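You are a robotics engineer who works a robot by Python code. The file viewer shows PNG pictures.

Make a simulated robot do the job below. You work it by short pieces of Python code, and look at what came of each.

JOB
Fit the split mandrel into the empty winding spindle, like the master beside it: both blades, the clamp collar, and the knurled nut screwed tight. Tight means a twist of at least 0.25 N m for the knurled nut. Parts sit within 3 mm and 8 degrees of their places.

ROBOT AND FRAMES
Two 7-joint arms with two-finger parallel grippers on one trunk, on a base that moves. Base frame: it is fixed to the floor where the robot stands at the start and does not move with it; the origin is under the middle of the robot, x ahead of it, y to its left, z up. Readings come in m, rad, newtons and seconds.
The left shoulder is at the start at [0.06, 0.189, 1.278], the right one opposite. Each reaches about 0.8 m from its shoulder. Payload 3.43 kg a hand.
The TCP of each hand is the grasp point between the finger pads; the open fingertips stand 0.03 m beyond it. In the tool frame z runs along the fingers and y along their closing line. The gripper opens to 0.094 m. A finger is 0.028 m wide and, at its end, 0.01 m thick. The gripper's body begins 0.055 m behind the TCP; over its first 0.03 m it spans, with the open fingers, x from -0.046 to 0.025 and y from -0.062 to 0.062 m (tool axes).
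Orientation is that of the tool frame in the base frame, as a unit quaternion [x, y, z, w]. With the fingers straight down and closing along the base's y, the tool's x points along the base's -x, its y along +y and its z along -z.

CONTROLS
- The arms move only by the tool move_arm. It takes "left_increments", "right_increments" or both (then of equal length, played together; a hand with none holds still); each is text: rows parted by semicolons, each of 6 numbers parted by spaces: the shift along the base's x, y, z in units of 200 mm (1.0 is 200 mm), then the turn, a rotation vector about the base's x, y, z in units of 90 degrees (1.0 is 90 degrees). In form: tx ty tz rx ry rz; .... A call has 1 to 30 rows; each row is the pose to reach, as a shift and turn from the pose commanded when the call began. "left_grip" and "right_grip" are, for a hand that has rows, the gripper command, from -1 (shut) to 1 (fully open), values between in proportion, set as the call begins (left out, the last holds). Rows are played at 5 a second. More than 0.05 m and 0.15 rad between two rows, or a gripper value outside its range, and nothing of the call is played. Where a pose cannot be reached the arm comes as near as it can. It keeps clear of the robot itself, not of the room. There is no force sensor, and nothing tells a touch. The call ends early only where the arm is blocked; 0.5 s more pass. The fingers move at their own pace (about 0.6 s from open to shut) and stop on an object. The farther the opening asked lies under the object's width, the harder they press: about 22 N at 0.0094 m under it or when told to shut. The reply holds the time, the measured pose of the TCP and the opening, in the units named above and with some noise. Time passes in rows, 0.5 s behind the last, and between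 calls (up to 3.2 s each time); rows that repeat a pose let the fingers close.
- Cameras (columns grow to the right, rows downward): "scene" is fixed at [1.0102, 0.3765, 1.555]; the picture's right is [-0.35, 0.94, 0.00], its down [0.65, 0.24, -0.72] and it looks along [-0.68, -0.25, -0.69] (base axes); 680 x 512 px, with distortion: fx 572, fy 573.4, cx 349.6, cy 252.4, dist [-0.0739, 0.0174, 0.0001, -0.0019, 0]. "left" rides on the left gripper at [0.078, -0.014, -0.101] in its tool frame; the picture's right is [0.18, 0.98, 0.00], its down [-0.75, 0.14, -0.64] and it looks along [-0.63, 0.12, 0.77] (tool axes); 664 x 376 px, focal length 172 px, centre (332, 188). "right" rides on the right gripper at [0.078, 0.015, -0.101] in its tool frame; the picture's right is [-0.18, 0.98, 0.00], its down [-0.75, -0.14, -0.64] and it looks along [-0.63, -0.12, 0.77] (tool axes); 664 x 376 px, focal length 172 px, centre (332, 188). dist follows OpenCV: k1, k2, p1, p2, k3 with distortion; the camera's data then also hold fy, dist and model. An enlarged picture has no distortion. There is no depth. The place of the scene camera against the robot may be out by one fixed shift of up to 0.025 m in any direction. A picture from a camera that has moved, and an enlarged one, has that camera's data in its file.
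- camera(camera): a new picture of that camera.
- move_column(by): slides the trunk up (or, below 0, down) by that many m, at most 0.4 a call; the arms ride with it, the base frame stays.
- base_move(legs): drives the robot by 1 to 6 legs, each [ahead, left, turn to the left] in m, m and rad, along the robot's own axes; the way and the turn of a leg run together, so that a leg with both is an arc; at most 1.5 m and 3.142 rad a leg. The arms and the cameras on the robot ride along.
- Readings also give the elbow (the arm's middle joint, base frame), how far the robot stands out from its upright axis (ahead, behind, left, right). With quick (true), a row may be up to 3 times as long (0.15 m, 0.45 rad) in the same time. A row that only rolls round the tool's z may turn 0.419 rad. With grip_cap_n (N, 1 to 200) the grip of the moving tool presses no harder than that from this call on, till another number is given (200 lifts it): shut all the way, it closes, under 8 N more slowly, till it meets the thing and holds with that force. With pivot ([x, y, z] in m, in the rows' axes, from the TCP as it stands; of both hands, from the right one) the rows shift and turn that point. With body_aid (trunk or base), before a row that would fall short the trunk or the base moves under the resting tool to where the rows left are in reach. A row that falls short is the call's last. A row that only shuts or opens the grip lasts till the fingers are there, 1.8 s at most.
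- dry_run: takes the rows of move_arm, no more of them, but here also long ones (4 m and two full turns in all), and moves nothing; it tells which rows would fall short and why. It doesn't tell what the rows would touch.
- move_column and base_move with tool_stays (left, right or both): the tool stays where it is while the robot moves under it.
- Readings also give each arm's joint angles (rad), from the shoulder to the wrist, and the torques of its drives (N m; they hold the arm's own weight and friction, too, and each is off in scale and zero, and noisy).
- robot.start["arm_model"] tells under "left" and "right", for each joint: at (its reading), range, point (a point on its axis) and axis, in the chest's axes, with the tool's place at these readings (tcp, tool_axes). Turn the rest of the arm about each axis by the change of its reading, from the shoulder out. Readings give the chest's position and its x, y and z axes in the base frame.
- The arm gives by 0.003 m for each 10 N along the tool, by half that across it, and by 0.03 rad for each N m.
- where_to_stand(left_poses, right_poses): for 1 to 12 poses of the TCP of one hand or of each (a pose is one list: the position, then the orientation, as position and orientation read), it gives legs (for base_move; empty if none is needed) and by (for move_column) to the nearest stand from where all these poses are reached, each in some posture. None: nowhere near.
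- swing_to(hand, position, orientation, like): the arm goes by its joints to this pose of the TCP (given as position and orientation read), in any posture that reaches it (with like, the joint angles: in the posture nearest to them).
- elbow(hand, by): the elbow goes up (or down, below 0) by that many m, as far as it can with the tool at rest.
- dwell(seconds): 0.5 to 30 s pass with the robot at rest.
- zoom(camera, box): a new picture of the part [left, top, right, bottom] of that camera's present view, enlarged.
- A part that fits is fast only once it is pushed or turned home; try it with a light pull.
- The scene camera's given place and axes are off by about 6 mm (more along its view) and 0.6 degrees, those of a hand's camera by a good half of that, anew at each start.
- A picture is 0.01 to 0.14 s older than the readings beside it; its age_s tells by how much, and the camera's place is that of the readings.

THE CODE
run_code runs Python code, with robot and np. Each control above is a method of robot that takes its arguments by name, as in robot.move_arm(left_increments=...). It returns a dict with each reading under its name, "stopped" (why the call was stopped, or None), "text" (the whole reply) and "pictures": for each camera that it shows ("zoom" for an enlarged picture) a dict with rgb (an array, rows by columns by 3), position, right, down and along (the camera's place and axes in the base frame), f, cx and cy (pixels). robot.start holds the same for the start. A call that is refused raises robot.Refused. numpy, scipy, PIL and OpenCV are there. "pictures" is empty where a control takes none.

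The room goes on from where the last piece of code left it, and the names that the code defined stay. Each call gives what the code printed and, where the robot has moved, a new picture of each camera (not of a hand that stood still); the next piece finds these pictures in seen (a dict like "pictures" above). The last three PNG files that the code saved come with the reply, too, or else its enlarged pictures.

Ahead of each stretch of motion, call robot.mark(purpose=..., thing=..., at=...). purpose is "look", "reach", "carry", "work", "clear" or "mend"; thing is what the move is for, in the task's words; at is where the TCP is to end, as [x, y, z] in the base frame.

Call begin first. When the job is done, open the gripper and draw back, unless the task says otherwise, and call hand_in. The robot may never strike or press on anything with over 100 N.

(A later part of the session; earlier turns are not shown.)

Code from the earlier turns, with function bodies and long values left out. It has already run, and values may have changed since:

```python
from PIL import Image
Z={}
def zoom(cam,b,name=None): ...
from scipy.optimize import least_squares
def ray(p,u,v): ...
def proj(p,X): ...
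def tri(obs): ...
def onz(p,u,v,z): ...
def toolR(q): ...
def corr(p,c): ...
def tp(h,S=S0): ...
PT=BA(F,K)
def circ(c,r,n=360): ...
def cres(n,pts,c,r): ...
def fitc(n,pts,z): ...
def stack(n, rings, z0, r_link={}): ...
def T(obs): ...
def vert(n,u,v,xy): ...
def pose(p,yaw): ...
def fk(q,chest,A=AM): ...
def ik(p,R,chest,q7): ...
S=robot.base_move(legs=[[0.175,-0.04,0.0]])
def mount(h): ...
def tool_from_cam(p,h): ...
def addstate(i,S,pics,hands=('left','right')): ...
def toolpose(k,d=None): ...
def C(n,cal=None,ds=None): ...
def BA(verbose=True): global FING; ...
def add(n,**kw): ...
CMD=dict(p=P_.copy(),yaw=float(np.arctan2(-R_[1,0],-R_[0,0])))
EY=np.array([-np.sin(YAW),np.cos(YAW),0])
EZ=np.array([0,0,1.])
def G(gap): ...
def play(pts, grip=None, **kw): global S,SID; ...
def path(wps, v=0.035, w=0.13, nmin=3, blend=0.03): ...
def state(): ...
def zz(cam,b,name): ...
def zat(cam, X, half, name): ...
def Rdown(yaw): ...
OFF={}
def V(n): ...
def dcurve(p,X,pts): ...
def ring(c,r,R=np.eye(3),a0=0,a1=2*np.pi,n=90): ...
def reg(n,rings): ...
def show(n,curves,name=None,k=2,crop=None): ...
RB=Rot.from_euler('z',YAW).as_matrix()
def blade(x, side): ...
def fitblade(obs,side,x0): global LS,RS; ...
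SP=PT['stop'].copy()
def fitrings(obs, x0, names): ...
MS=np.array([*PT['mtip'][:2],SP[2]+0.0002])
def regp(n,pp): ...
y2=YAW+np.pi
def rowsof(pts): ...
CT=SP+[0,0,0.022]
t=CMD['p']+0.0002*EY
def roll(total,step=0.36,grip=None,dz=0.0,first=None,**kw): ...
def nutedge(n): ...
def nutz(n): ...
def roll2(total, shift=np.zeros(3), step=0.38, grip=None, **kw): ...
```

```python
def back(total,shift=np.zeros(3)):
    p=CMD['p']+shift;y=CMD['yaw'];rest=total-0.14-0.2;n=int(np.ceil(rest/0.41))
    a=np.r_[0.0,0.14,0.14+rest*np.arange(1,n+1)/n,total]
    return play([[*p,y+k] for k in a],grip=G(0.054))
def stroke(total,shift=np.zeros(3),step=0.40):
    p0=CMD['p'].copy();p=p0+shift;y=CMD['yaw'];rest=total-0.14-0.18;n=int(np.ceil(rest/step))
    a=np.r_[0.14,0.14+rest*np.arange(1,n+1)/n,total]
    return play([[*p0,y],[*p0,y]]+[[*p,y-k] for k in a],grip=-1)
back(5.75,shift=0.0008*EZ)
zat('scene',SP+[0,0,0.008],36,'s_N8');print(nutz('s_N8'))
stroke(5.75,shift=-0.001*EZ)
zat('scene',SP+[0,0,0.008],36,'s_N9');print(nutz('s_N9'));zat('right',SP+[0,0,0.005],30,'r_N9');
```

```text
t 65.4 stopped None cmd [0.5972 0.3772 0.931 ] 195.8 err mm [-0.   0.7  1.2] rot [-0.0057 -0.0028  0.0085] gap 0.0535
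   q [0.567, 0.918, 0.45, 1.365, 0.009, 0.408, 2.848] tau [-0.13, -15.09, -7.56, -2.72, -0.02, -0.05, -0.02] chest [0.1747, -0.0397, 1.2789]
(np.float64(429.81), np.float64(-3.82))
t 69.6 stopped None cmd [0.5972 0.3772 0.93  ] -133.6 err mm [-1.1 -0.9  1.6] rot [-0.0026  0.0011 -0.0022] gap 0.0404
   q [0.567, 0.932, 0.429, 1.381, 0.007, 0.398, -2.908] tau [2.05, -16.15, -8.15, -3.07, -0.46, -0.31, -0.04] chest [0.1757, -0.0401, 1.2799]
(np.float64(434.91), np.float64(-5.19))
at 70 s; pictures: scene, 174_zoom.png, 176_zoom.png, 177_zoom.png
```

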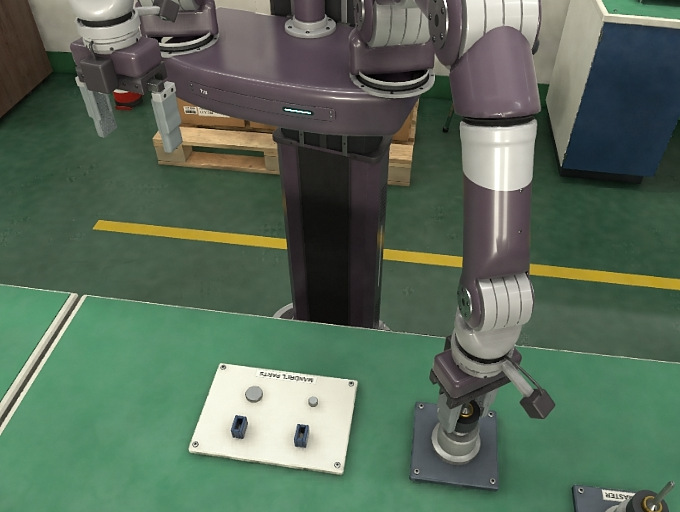

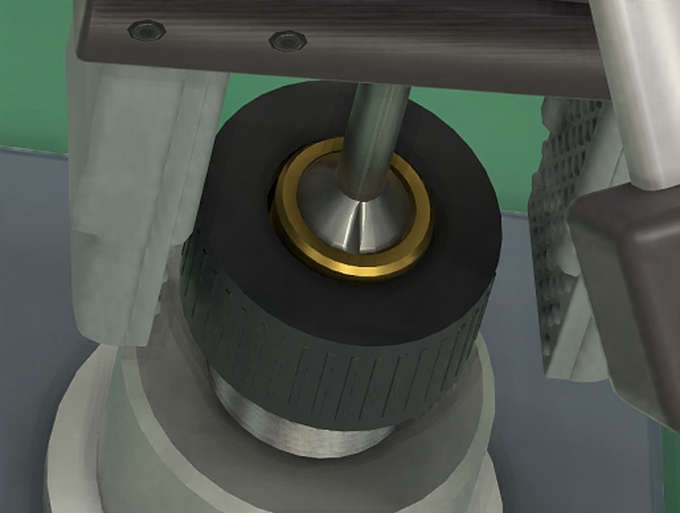

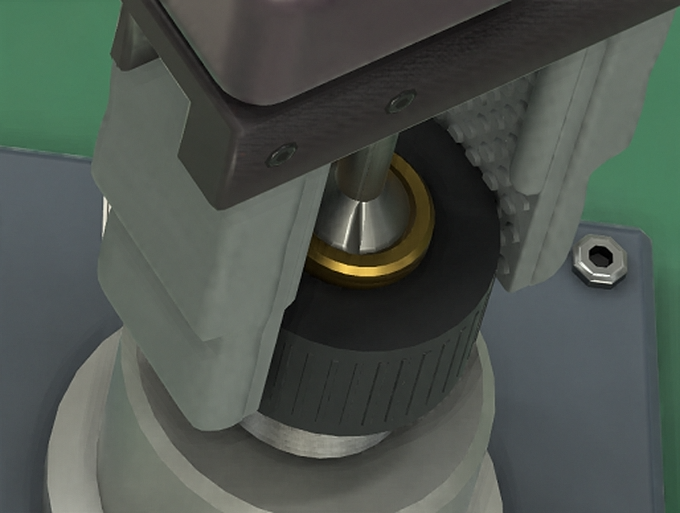

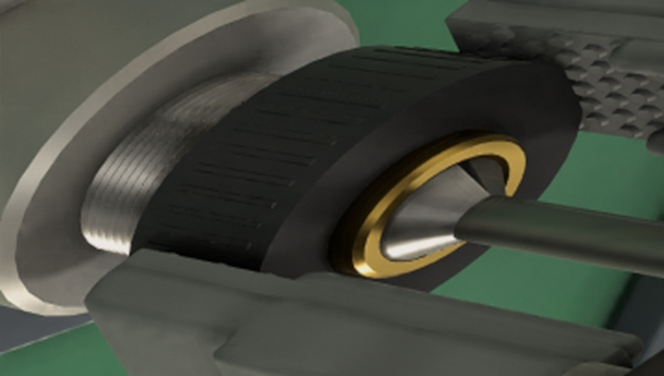

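```python
back(5.75,shift=0.0008*EZ+np.array([0.0001,-0.0003,0]))
stroke(5.75,shift=-0.0012*EZ)
zat('scene',SP+[0,0,0.008],36,'s_N10');print(nutz('s_N10'));zat('right',SP+[0,0,0.005],30,'r_N10');
```

```text
t 73.6 stopped None cmd [0.5973 0.3769 0.9308] 195.8 err mm [-1.1 -0.1  2.2] rot [-0.0017 -0.0023  0.0065] gap 0.0545
   q [0.565, 0.922, 0.44, 1.379, 0.005, 0.4, 2.857] tau [0.69, -15.67, -7.15, -2.12, 0.07, -0.1, -0.04] chest [0.1753, -0.0383, 1.2788]
t 77.9 stopped None cmd [0.5973 0.3769 0.9296] -133.6 err mm [-1.2  1.   1.7] rot [-0.0008  0.0018 -0.0059] gap 0.0407
   q [0.565, 0.923, 0.445, 1.37, 0.005, 0.401, -2.904] tau [1.23, -14.91, -6.06, -1.36, -0.23, 0.34, 0.12] chest [0.1755, -0.0396, 1.2803]
(np.float64(440.07), np.float64(-6.59))
at 78 s; pictures: scene, 181_zoom.png, 182_zoom.png
```

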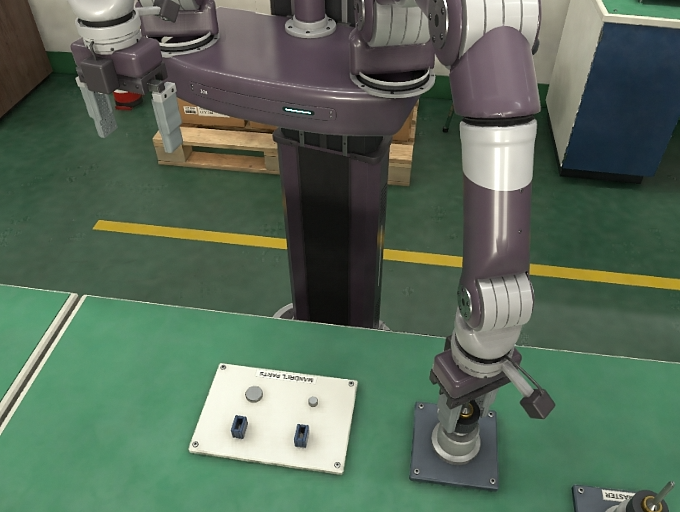

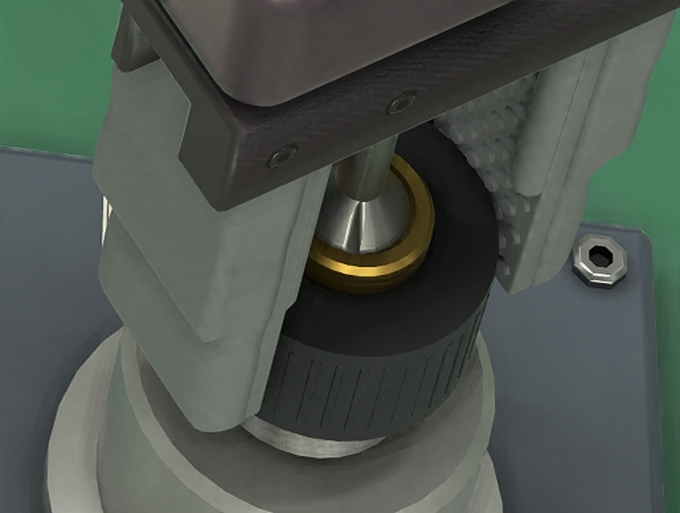

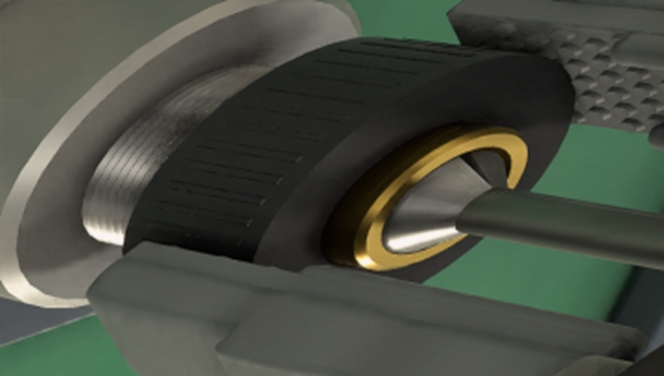

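```python
def prot(n,bore,outer,c0):
    def res(x):
        c=np.array([x[0],x[1],c0[2]]);p=V(n)
        return np.r_[dcurve(p,ring(c,0.00825),np.array(bore,float)),dcurve(p,ring(c-x[2]*EZ,0.021),np.array(outer,float))]
    s=least_squares(res,[c0[0],c0[1],0.006],x_scale=0.001);print(n,'protrusion',round(s.x[2]*1000,2),s.fun.round(1));c=np.array([*s.x[:2],c0[2]])
    show(n,[(ring(c,0.00825),'cyan'),(ring(c-s.x[2]*EZ,0.021),'red'),(ring(c-s.x[2]*EZ,0.0115),'red')],k=2)
prot('ma2',[(178,365),(215,318),(245,312),(372,440),(350,485),(290,495),(215,445)],[(2,340),(40,255),(160,207),(290,240),(450,420),(488,500),(50,490)],MS+0.022*EZ)
prot('s_N10',[(360,254),(417,212),(400,243),(410,185),(325,244)],[(365,356),(300,342),(440,339),(480,305),(497,240),(480,175),(445,132)],CT)
```

```text
ma2 protrusion 7.66 [  0.6  -2.6  -0.5  -1.2  -0.4   1.5  -2.7  -1.3  -2.7   1.6   3.9 -12.5  -1.1  -8. ]
s_N10 protrusion 5.08 [ 0.3  3.1  1.7  2.1  1.1 -0.3  0.6 -1.4 -1.  -3.6 -0.8  0.9]
at 78 s; pictures: ov_ma2.png, ov_s_N10.png
```

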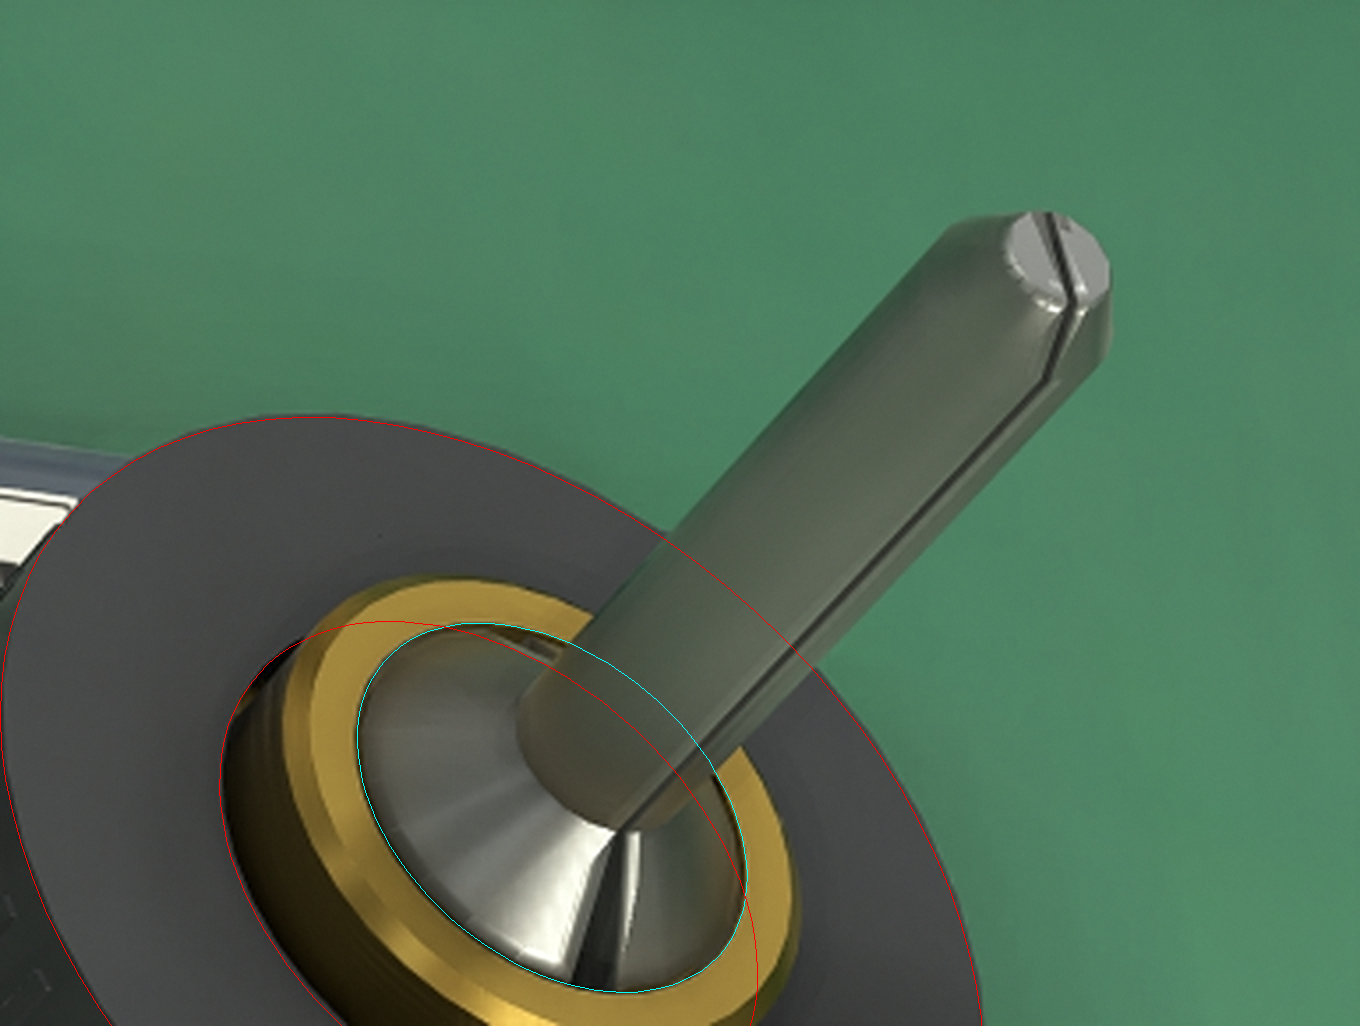

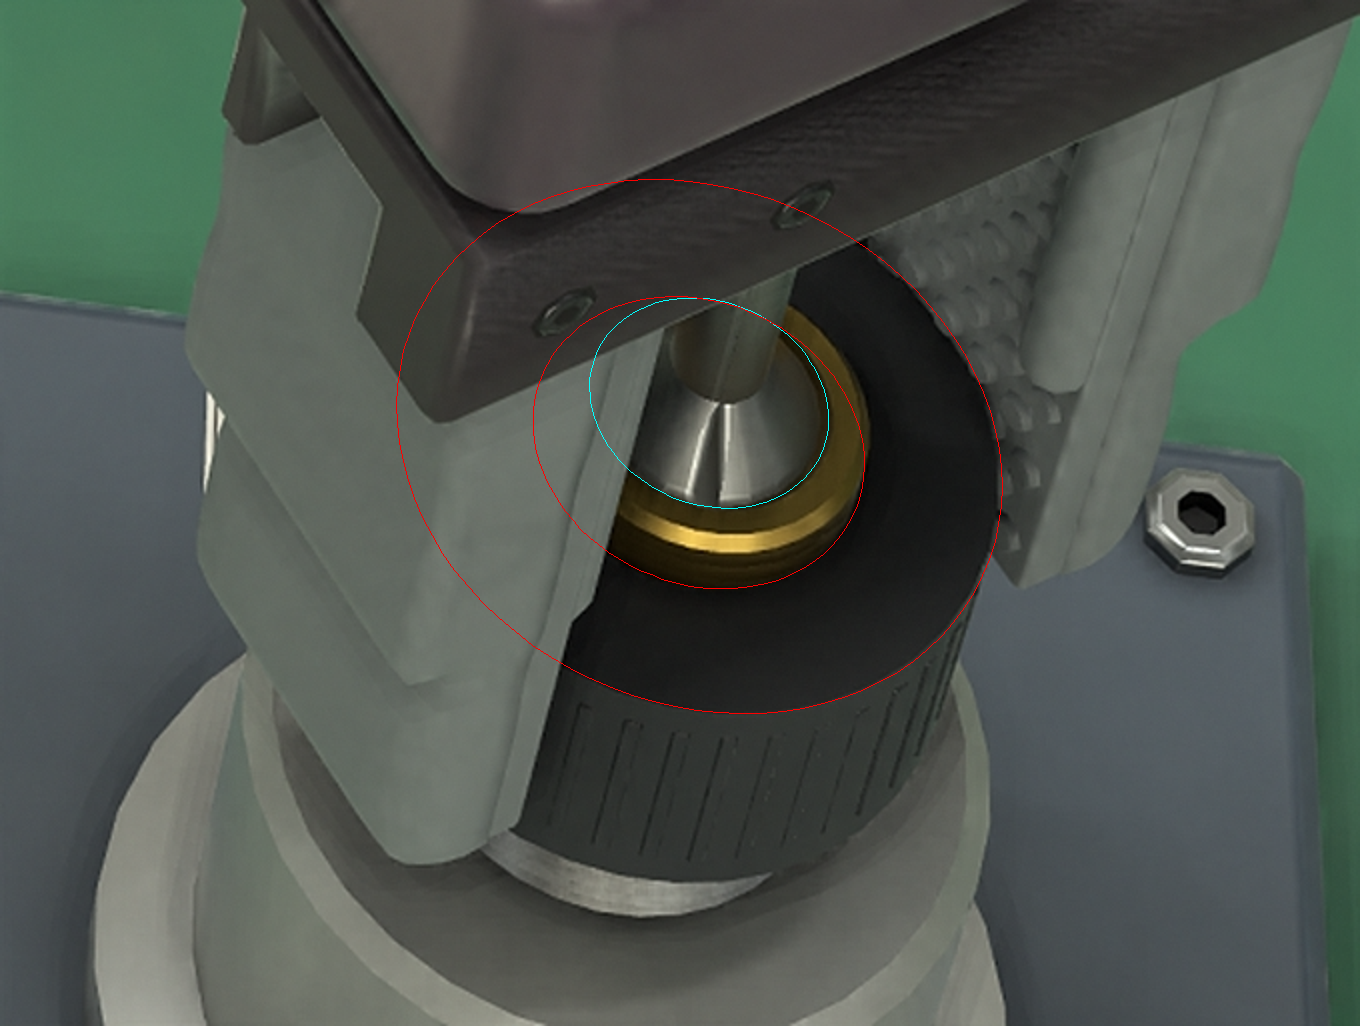

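```python
back(5.75,shift=0.0008*EZ)
stroke(4.5,shift=-0.0012*EZ)
zat('scene',SP+[0,0,0.008],36,'s_N11');print(nutz('s_N11'))
if abs(S['left_joint torques'][6])<0.2:
    roll(-1.25,step=0.3)
    zat('scene',SP+[0,0,0.008],36,'s_N12');print(nutz('s_N12'))
zat('right',SP+[0,0,0.005],30,'r_N12');
```

```text
t 82.0 stopped None cmd [0.5973 0.3769 0.9304] 195.8 err mm [-1.3  0.2  1.5] rot [-0.0023  0.0017  0.0026] gap 0.0546
   q [0.565, 0.92, 0.456, 1.365, 0.0, 0.401, 2.855] tau [0.3, -15.18, -7.62, -2.9, 0.07, -0.07, -0.02] chest [0.1755, -0.0382, 1.2791]
t 85.6 stopped None cmd [0.5973 0.3769 0.9292] -62.0 err mm [-1.1 -1.5  1.9] rot [-0.0027 -0.0007 -0.0019] gap 0.0406
   q [0.565, 0.925, 0.452, 1.361, 0.01, 0.401, -1.656] tau [1.93, -15.37, -6.93, -1.57, -0.55, -0.18, 0.01] chest [0.1762, -0.0394, 1.2799]
(np.float64(418.16), np.float64(-0.66))
t 87.2 stopped None cmd [0.5973 0.3769 0.9292] -133.6 err mm [-1.6 -0.9  2. ] rot [-0.0026  0.0011 -0.0014] gap 0.0406
   q [0.564, 0.923, 0.459, 1.356, 0.0, 0.405, -2.896] tau [0.52, -15.02, -7.88, -2.98, -0.21, -0.27, 0.12] chest [0.175, -0.0383, 1.2802]
(np.float64(445.67), np.float64(-8.11))
at 87 s; pictures: scene, 186_zoom.png, 188_zoom.png, 189_zoom.png
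```

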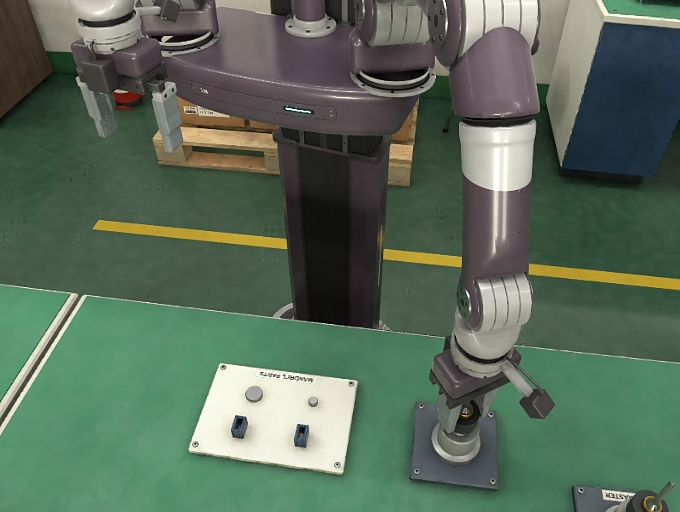

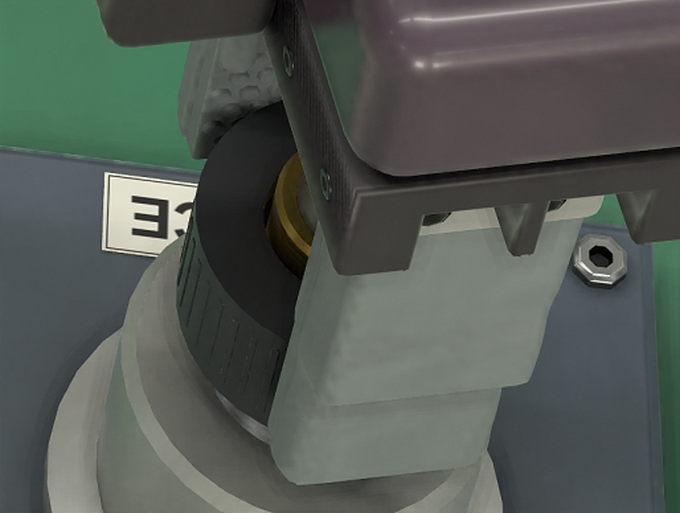

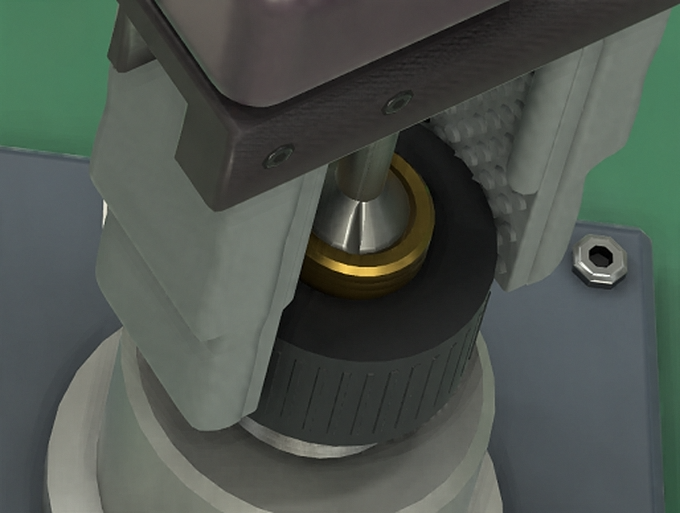

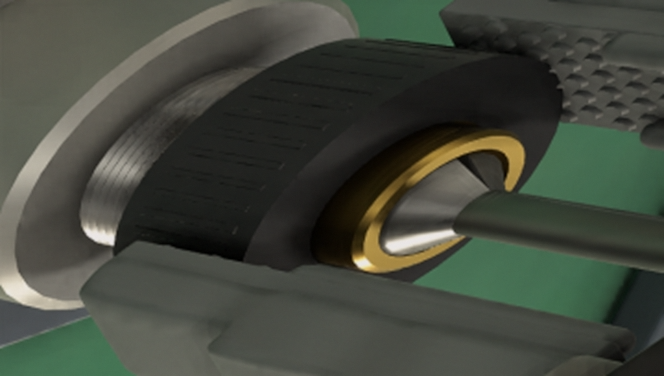

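```python
back(5.75,shift=0.0008*EZ)
stroke(1.6,shift=-0.0008*EZ,step=0.35)
done=1.6
while done<5.3 and S['left_joint torques'][6]>-0.2:
    p=CMD['p'].copy();y=CMD['yaw']
    play([[*p,y-a] for a in (0.13,0.27,0.4)]);done+=0.4
print('turned',done)
zat('scene',SP+[0,0,0.008],36,'s_N13');print(nutz('s_N13'));zat('right',SP+[0,0,0.005],30,'r_N13');zat('left',SP+[0,0,0.012],50,'l_N13');
```

```text
t 91.5 stopped None cmd [0.5973 0.3769 0.93  ] 195.8 err mm [-1.8  0.1  1.3] rot [0.0037 0.0025 0.0045] gap 0.0547
   q [0.564, 0.922, 0.457, 1.36, -0.009, 0.403, 2.868] tau [0.01, -15.75, -7.06, -2.17, 0.07, -0.15, 0.01] chest [0.1745, -0.0388, 1.2804]
t 93.7 stopped None cmd [0.5973 0.3769 0.9292] 104.2 err mm [-0.5  0.4  1.6] rot [ 0.0016 -0.0012 -0.0018] gap 0.0407
   q [0.564, 0.922, 0.466, 1.349, -0.002, 0.401, 1.257] tau [-0.65, -14.64, -7.33, -2.23, 0.26, 0.21, -0.11] chest [0.1742, -0.0386, 1.2804]
t 94.9 stopped None cmd [0.5973 0.3769 0.9292] 81.2 err mm [-0.3  0.4  1.5] rot [-0.0002 -0.0028 -0.0001] gap 0.0407
   q [0.564, 0.918, 0.469, 1.351, -0.002, 0.398, 0.857] tau [-0.32, -14.41, -5.87, -1.28, 0.17, 0.52, -0.16] chest [0.1748, -0.0385, 1.2804]
t 95.8 stopped None cmd [0.5973 0.3769 0.9292] 58.3 err mm [-0.1  0.4  1.5] rot [ 0.0029 -0.0052  0.0042] gap 0.0407
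   q [0.565, 0.918, 0.471, 1.347, 0.002, 0.398, 0.456] tau [0.67, -14.31, -6.04, -1.27, -0.43, 0.46, -0.09] chest [0.1751, -0.0393, 1.2799]
t 96.8 stopped None cmd [0.5973 0.3769 0.9292] 35.4 err mm [-0.1  1.5  1.7] rot [ 0.0006 -0.0019  0.0103] gap 0.0407
   q [0.565, 0.93, 0.442, 1.372, 0.003, 0.394, 0.063] tau [-0.43, -13.63, -5.3, -0.31, -0.39, 1.09, -0.37] chest [0.175, -0.0378, 1.281]
turned 2.8
(np.float64(447.43), np.float64(-8.58))
at 97 s; pictures: scene, left, 196_zoom.png, 197_zoom.png, 198_zoom.png
```

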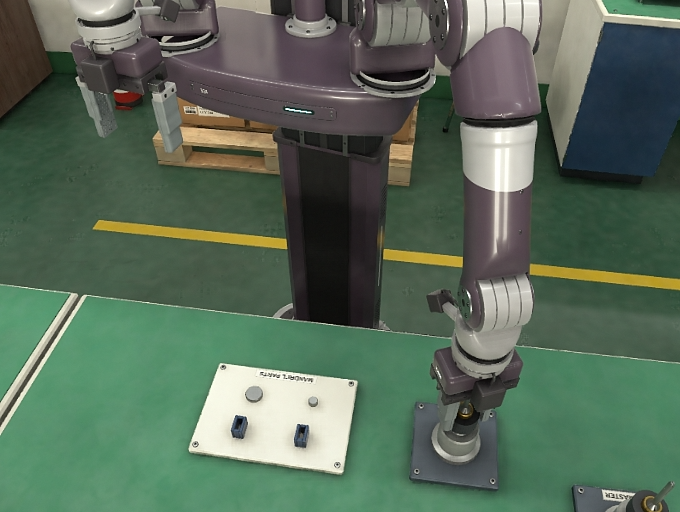

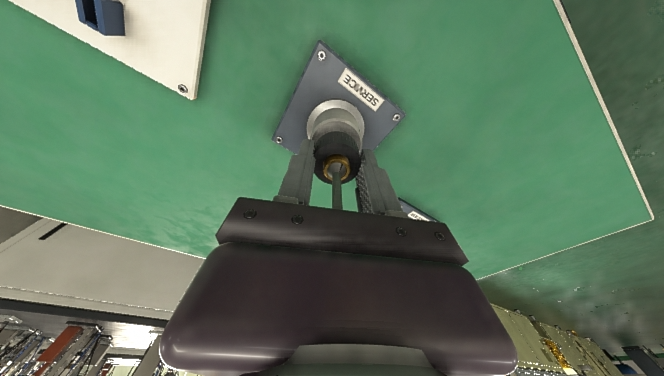

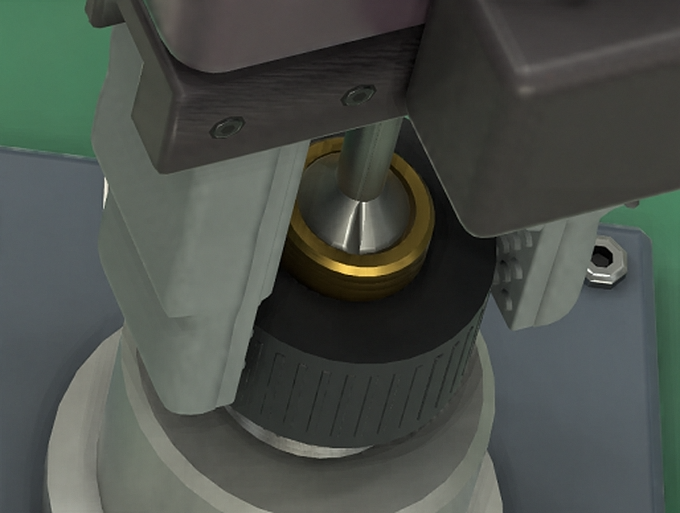

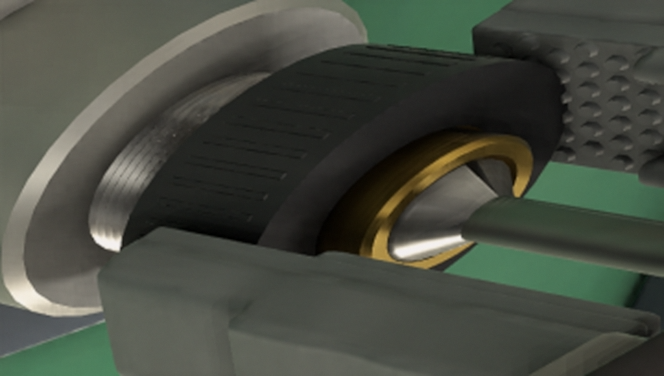

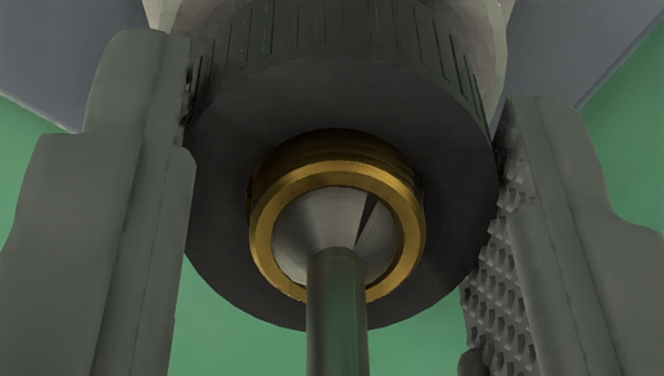

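```python
p=CMD['p'].copy();y=CMD['yaw']
play([[*p,y-a] for a in (0.05,0.10,0.15)])
zat('scene',SP+[0,0,0.008],36,'s_N14');print(nutz('s_N14'));zat('left',SP+[0,0,0.012],50,'l_N14');
```

```text
t 97.6 stopped None cmd [0.5973 0.3769 0.9292] 26.8 err mm [-0.1  1.4  1.7] rot [ 0.0009 -0.0039  0.0166] gap 0.0407
   q [0.565, 0.93, 0.443, 1.368, 0.005, 0.394, -0.082] tau [-0.55, -14.67, -5.85, -0.91, -0.53, 0.46, -0.37] chest [0.1746, -0.0379, 1.2812]
(np.float64(447.28), np.float64(-8.54))
at 98 s; pictures: scene, left, 201_zoom.png, 202_zoom.png
```

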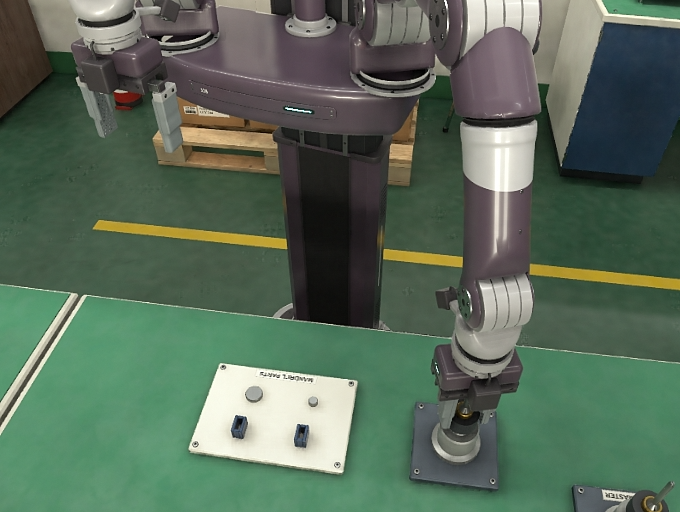

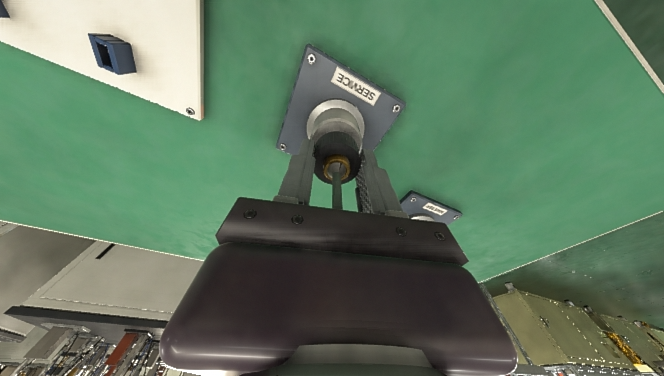

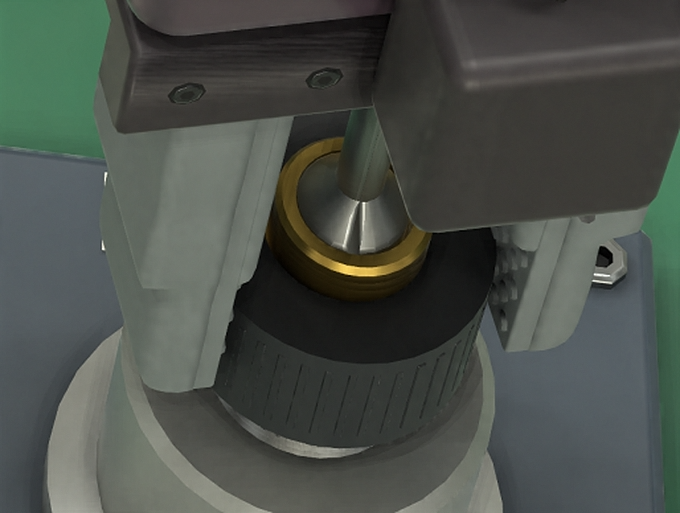

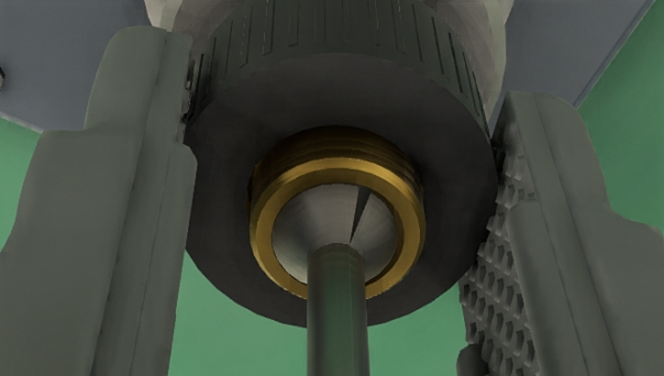

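```python
from scipy.ndimage import map_coordinates,gaussian_filter1d
def unwrap(n,a0,a1,zs,c=None):
    c=SP if c is None else c
    a=np.radians(np.arange(a0,a1,0.1));im=Z[n]['rgb'].astype(float).mean(2);out=[]
    for z in zs:
        uv=proj(V(n),c+np.stack([0.021*np.cos(a),0.021*np.sin(a),0*a+z],1));out.append(map_coordinates(im,[uv[:,1],uv[:,0]],order=1))
    return np.degrees(a),np.array(out)
rows=[]
for n in ('s_N13','s_N14'):
    OFF[n]=(0,-1.0);a,u=unwrap(n,-20,45,np.linspace(0.011,-0.005,60));m=u.mean(0);m=m-gaussian_filter1d(m,40)
    Ns=np.arange(30,70);F_=np.array([(m*np.exp(-1j*N*np.radians(a))).sum() for N in Ns]);i=np.argmax(abs(F_))
    f48=(m*np.exp(-1j*48*np.radians(a))).sum()
    from scipy.signal import find_peaks
    pk=find_peaks(-m,distance=50)[0];print(n,Ns[i],np.degrees(np.angle(f48))/48,a[pk].round(1))
    rows.append(np.clip((u-u.mean())*6+128,0,255))
Image.fromarray(np.vstack(rows).astype(np.uint8)).resize((1300,480)).save('unw.png')
```

```text
s_N13 41 0.727198579821374 [-18.3 -13.   -3.8   5.3  14.4  23.5  32.5  41.6]
s_N14 41 -0.17642333714290356 [-19.6 -11.9  -2.7   6.3  15.4  24.5  33.6  42.3]
at 98 s; pictures: unw.png
```

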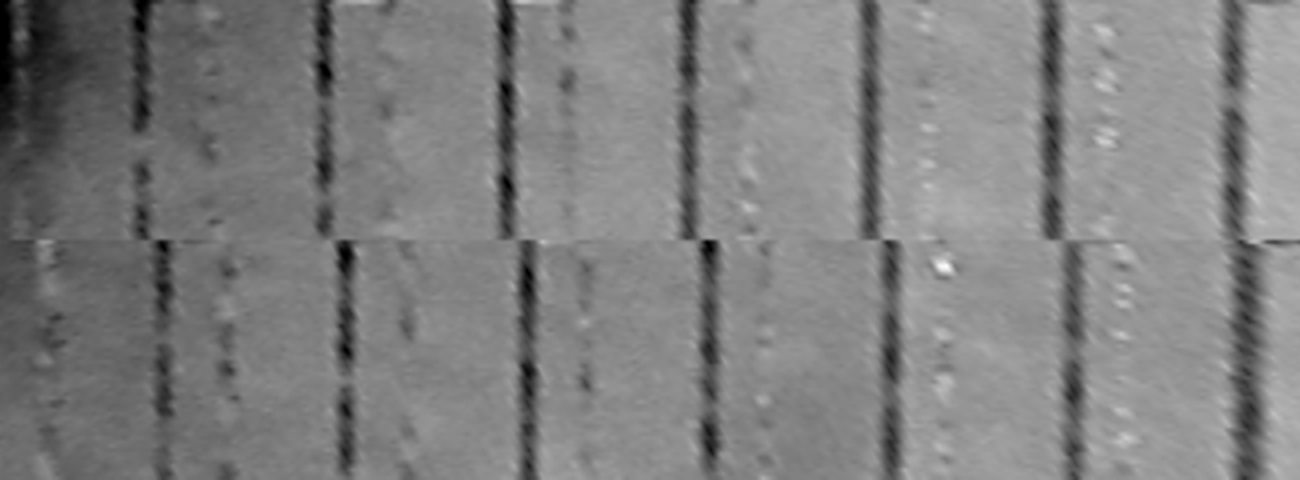

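```python
p=CMD['p'].copy();y=CMD['yaw']
play([[*p,y-a] for a in (0.07,0.14,0.21)])
zat('scene',SP+[0,0,0.008],36,'s_N15');print(nutz('s_N15'));zat('left',SP+[0,0,0.012],50,'l_N15');
OFF['s_N15']=(0,-1.0);a,u=unwrap('s_N15',-20,45,np.linspace(0.011,-0.005,60));m=u.mean(0);m=m-gaussian_filter1d(m,40);print(a[find_peaks(-m,distance=50)[0]].round(1))
```

```text
t 98.5 stopped None cmd [0.5973 0.3769 0.9292] 14.8 err mm [-1.8 -0.3  2.1] rot [0.     0.     0.0128] gap 0.0413
   q [0.565, 0.932, 0.443, 1.367, 0.003, 0.398, -0.297] tau [0.31, -15.87, -7.28, -2.48, -0.24, -0.25, -0.42] chest [0.175, -0.0394, 1.2796]
(np.float64(447.3), np.float64(-8.55))
[-18.2  -9.1   0.    9.1  18.2  27.3  36.   41.6]
at 99 s; pictures: scene, left, 205_zoom.png, 206_zoom.png
```

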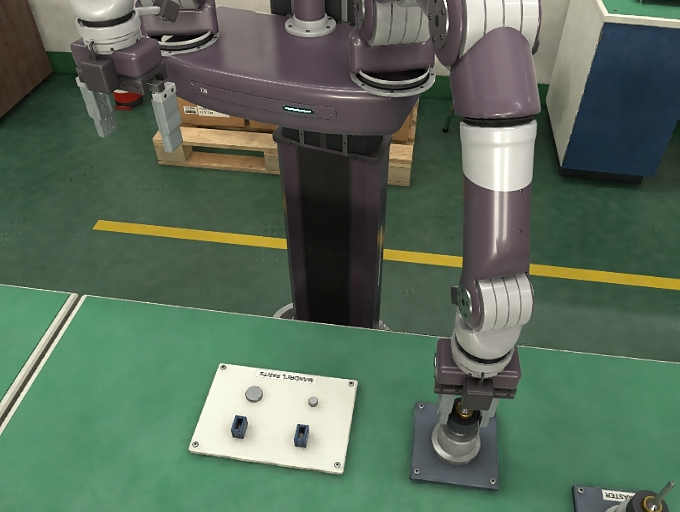

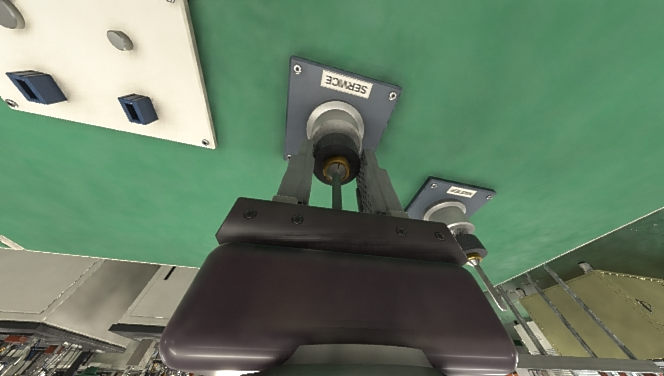

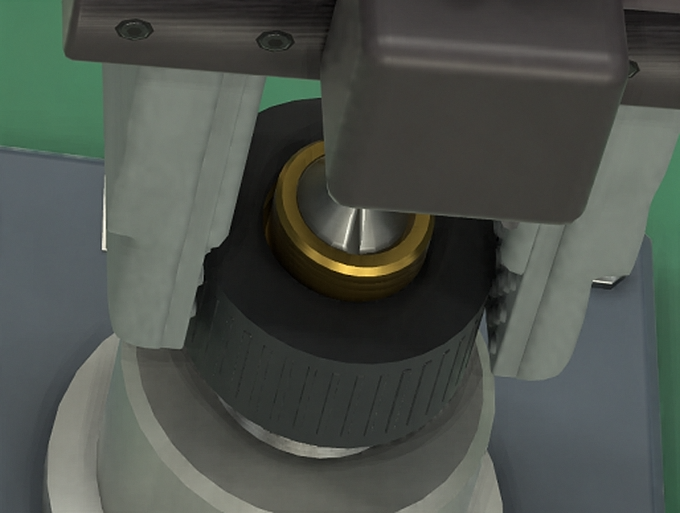

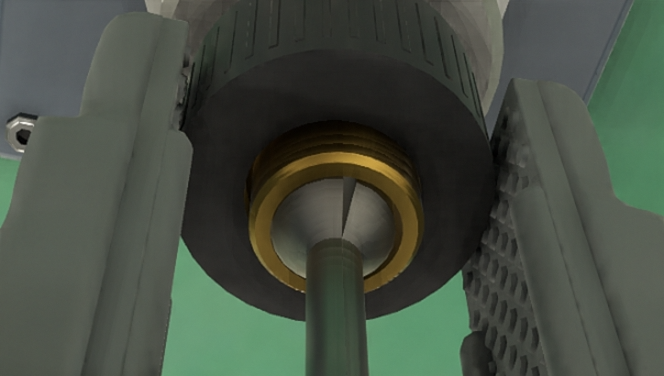

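```python
p=CMD['p'].copy();y=CMD['yaw']
play([[*p,y-a] for a in (0.04,0.08,0.12)])
zat('scene',SP+[0,0,0.008],36,'s_N16');print(nutz('s_N16'));zat('left',SP+[0,0,0.012],50,'l_N16');
OFF['s_N16']=(0,-1.0);a,u=unwrap('s_N16',-20,45,np.linspace(0.011,-0.005,60));m=u.mean(0);m=m-gaussian_filter1d(m,40);print(a[find_peaks(-m,distance=50)[0]].round(1))
```

```text
t 99.4 stopped None cmd [0.5973 0.3769 0.9292] 7.9 err mm [-0.8  0.5  1.3] rot [0.0019 0.0021 0.0141] gap 0.0419
   q [0.564, 0.935, 0.442, 1.361, -0.002, 0.407, -0.41] tau [0.82, -14.75, -7.01, -2.58, -0.36, -0.1, -0.32] chest [0.1753, -0.0394, 1.2796]
(np.float64(447.32), np.float64(-8.55))
[-15.3  -9.4  -0.3   8.8  17.9  27.   35.6  44.8]
at 99 s; pictures: scene, left, 209_zoom.png, 210_zoom.png
```

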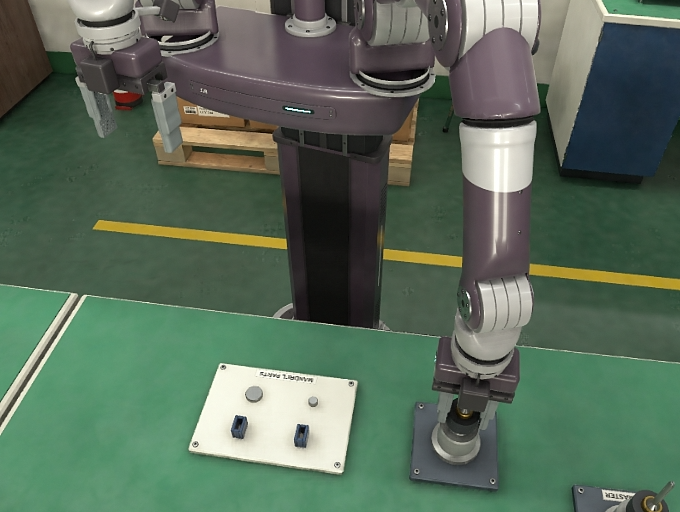

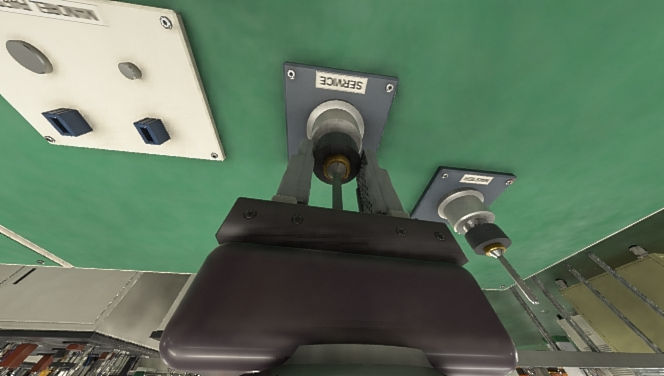

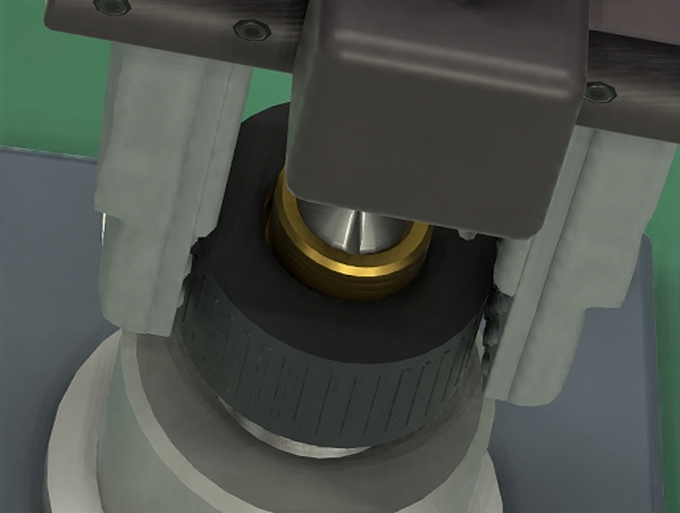

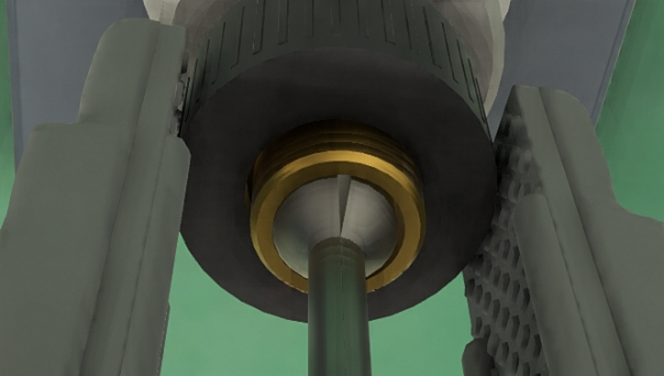

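```python
p=CMD['p'].copy();y=CMD['yaw']
end=[0.54,0.33,1.11]
robot.mark(purpose='clear',thing='knurled nut',at=end)
pp=np.vstack([[[*p,y],[*p,y]],path([[p[0],p[1],1.06,y],[*end,y]],v=0.03,blend=0.025)])
play(pp,grip=1)
zat('scene',SP+[0,0,0.035],48,'s_F');zat('left',SP+[0,0,0.035],42,'l_F');zat('left',MS+[0,0,0.035],48,'l_FM');
```

```text
t 102.6 stopped None cmd [0.54 0.33 1.11] 7.9 err mm [-0.3 -1.2  2. ] rot [-0.0001  0.002   0.    ] gap 0.0941
   q [0.536, 0.302, 0.433, 1.838, -0.002, 0.571, -0.393] tau [0.52, -10.43, -7.27, -3.43, 0.14, 0.02, -0.04] chest [0.1748, -0.0398, 1.2809]
at 103 s; pictures: scene, left, 213_zoom.png, 214_zoom.png, 215_zoom.png
```

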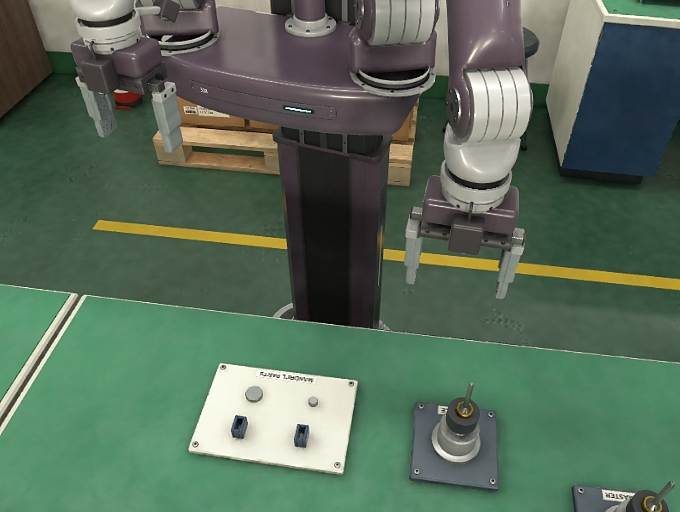

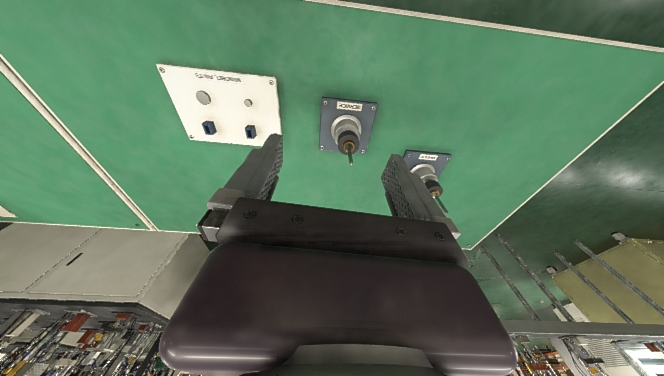

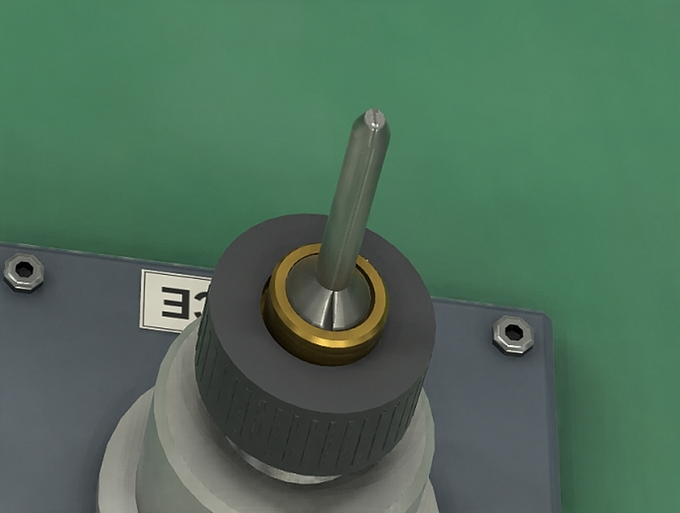

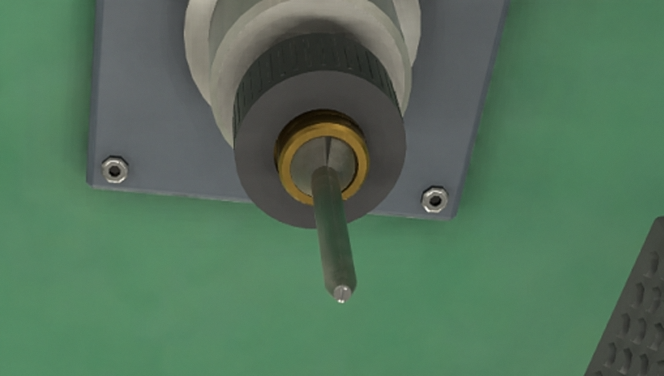

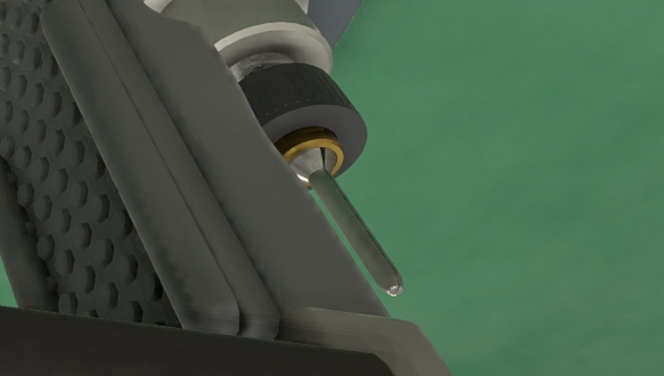

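```python
zat('scene',SP+[0,0,0.008],36,'s_N17');print(nutz('s_N17'))
OFF['s_N17']=(0,-1.0);a,u=unwrap('s_N17',-20,45,np.linspace(0.011,-0.005,60));m=u.mean(0);m=m-gaussian_filter1d(m,40);print(a[find_peaks(-m,distance=50)[0]].round(1))
regp('l_F',[(PT['sBL'],(113,170)),(PT['sBR'],(435,200))]);OFF['s_F']=(0,0)
t=tri([(V('l_F'),343,293),(V('s_F'),374,119)]);print('tip',RB.T@(t[0]-SP)*1000,t[1])
prot('s_F',[(286,288),(327,253),(375,297),(335,331),(300,317)],[(210,300),(240,237),(305,213),(400,250),(435,320),(400,395),(335,413),(250,382)],CT)
```

```text
(np.float64(447.3), np.float64(-8.55))
[-15.4  -9.5  -0.4   8.7  17.8  26.9  35.6  44.7]
l_F off [0.4 0.5] [-0.7 -0.2  0.7  0.2]
tip [ 0.4331 -0.0793 79.0125] [0.1, 0.1]
s_F protrusion 7.27 [-1.8 -0.9  1.2  0.3 -0.2  0.3 -0.7  0.7  0.4 -1.5 -1.6 -0.8  1.9]
at 103 s; pictures: ov_s_F.png
```

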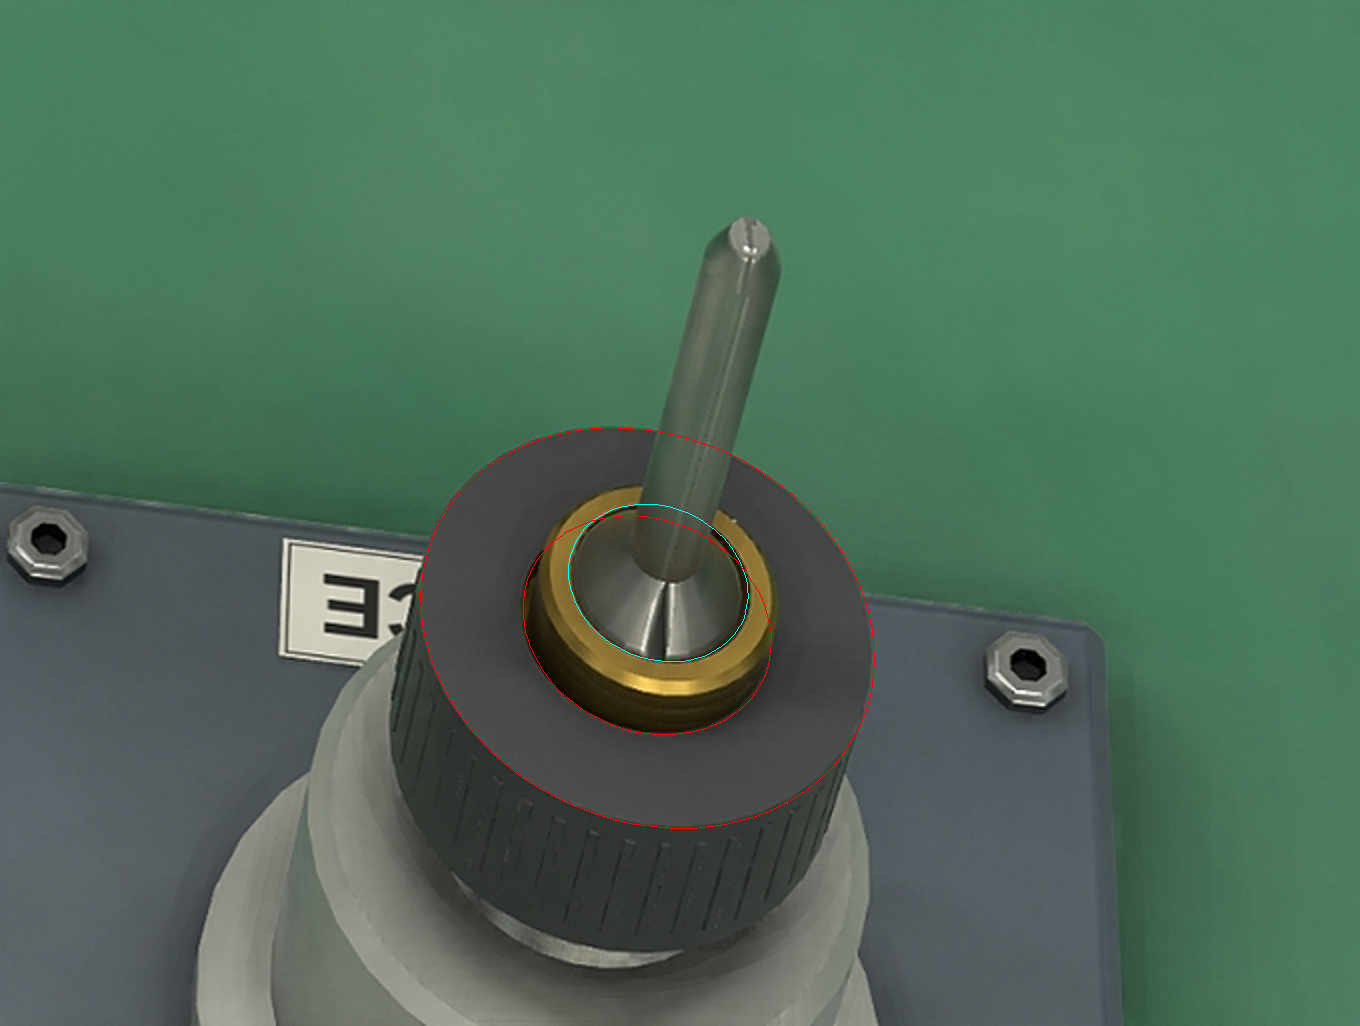

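Request:
hand_in()

```text
Handed in.
```

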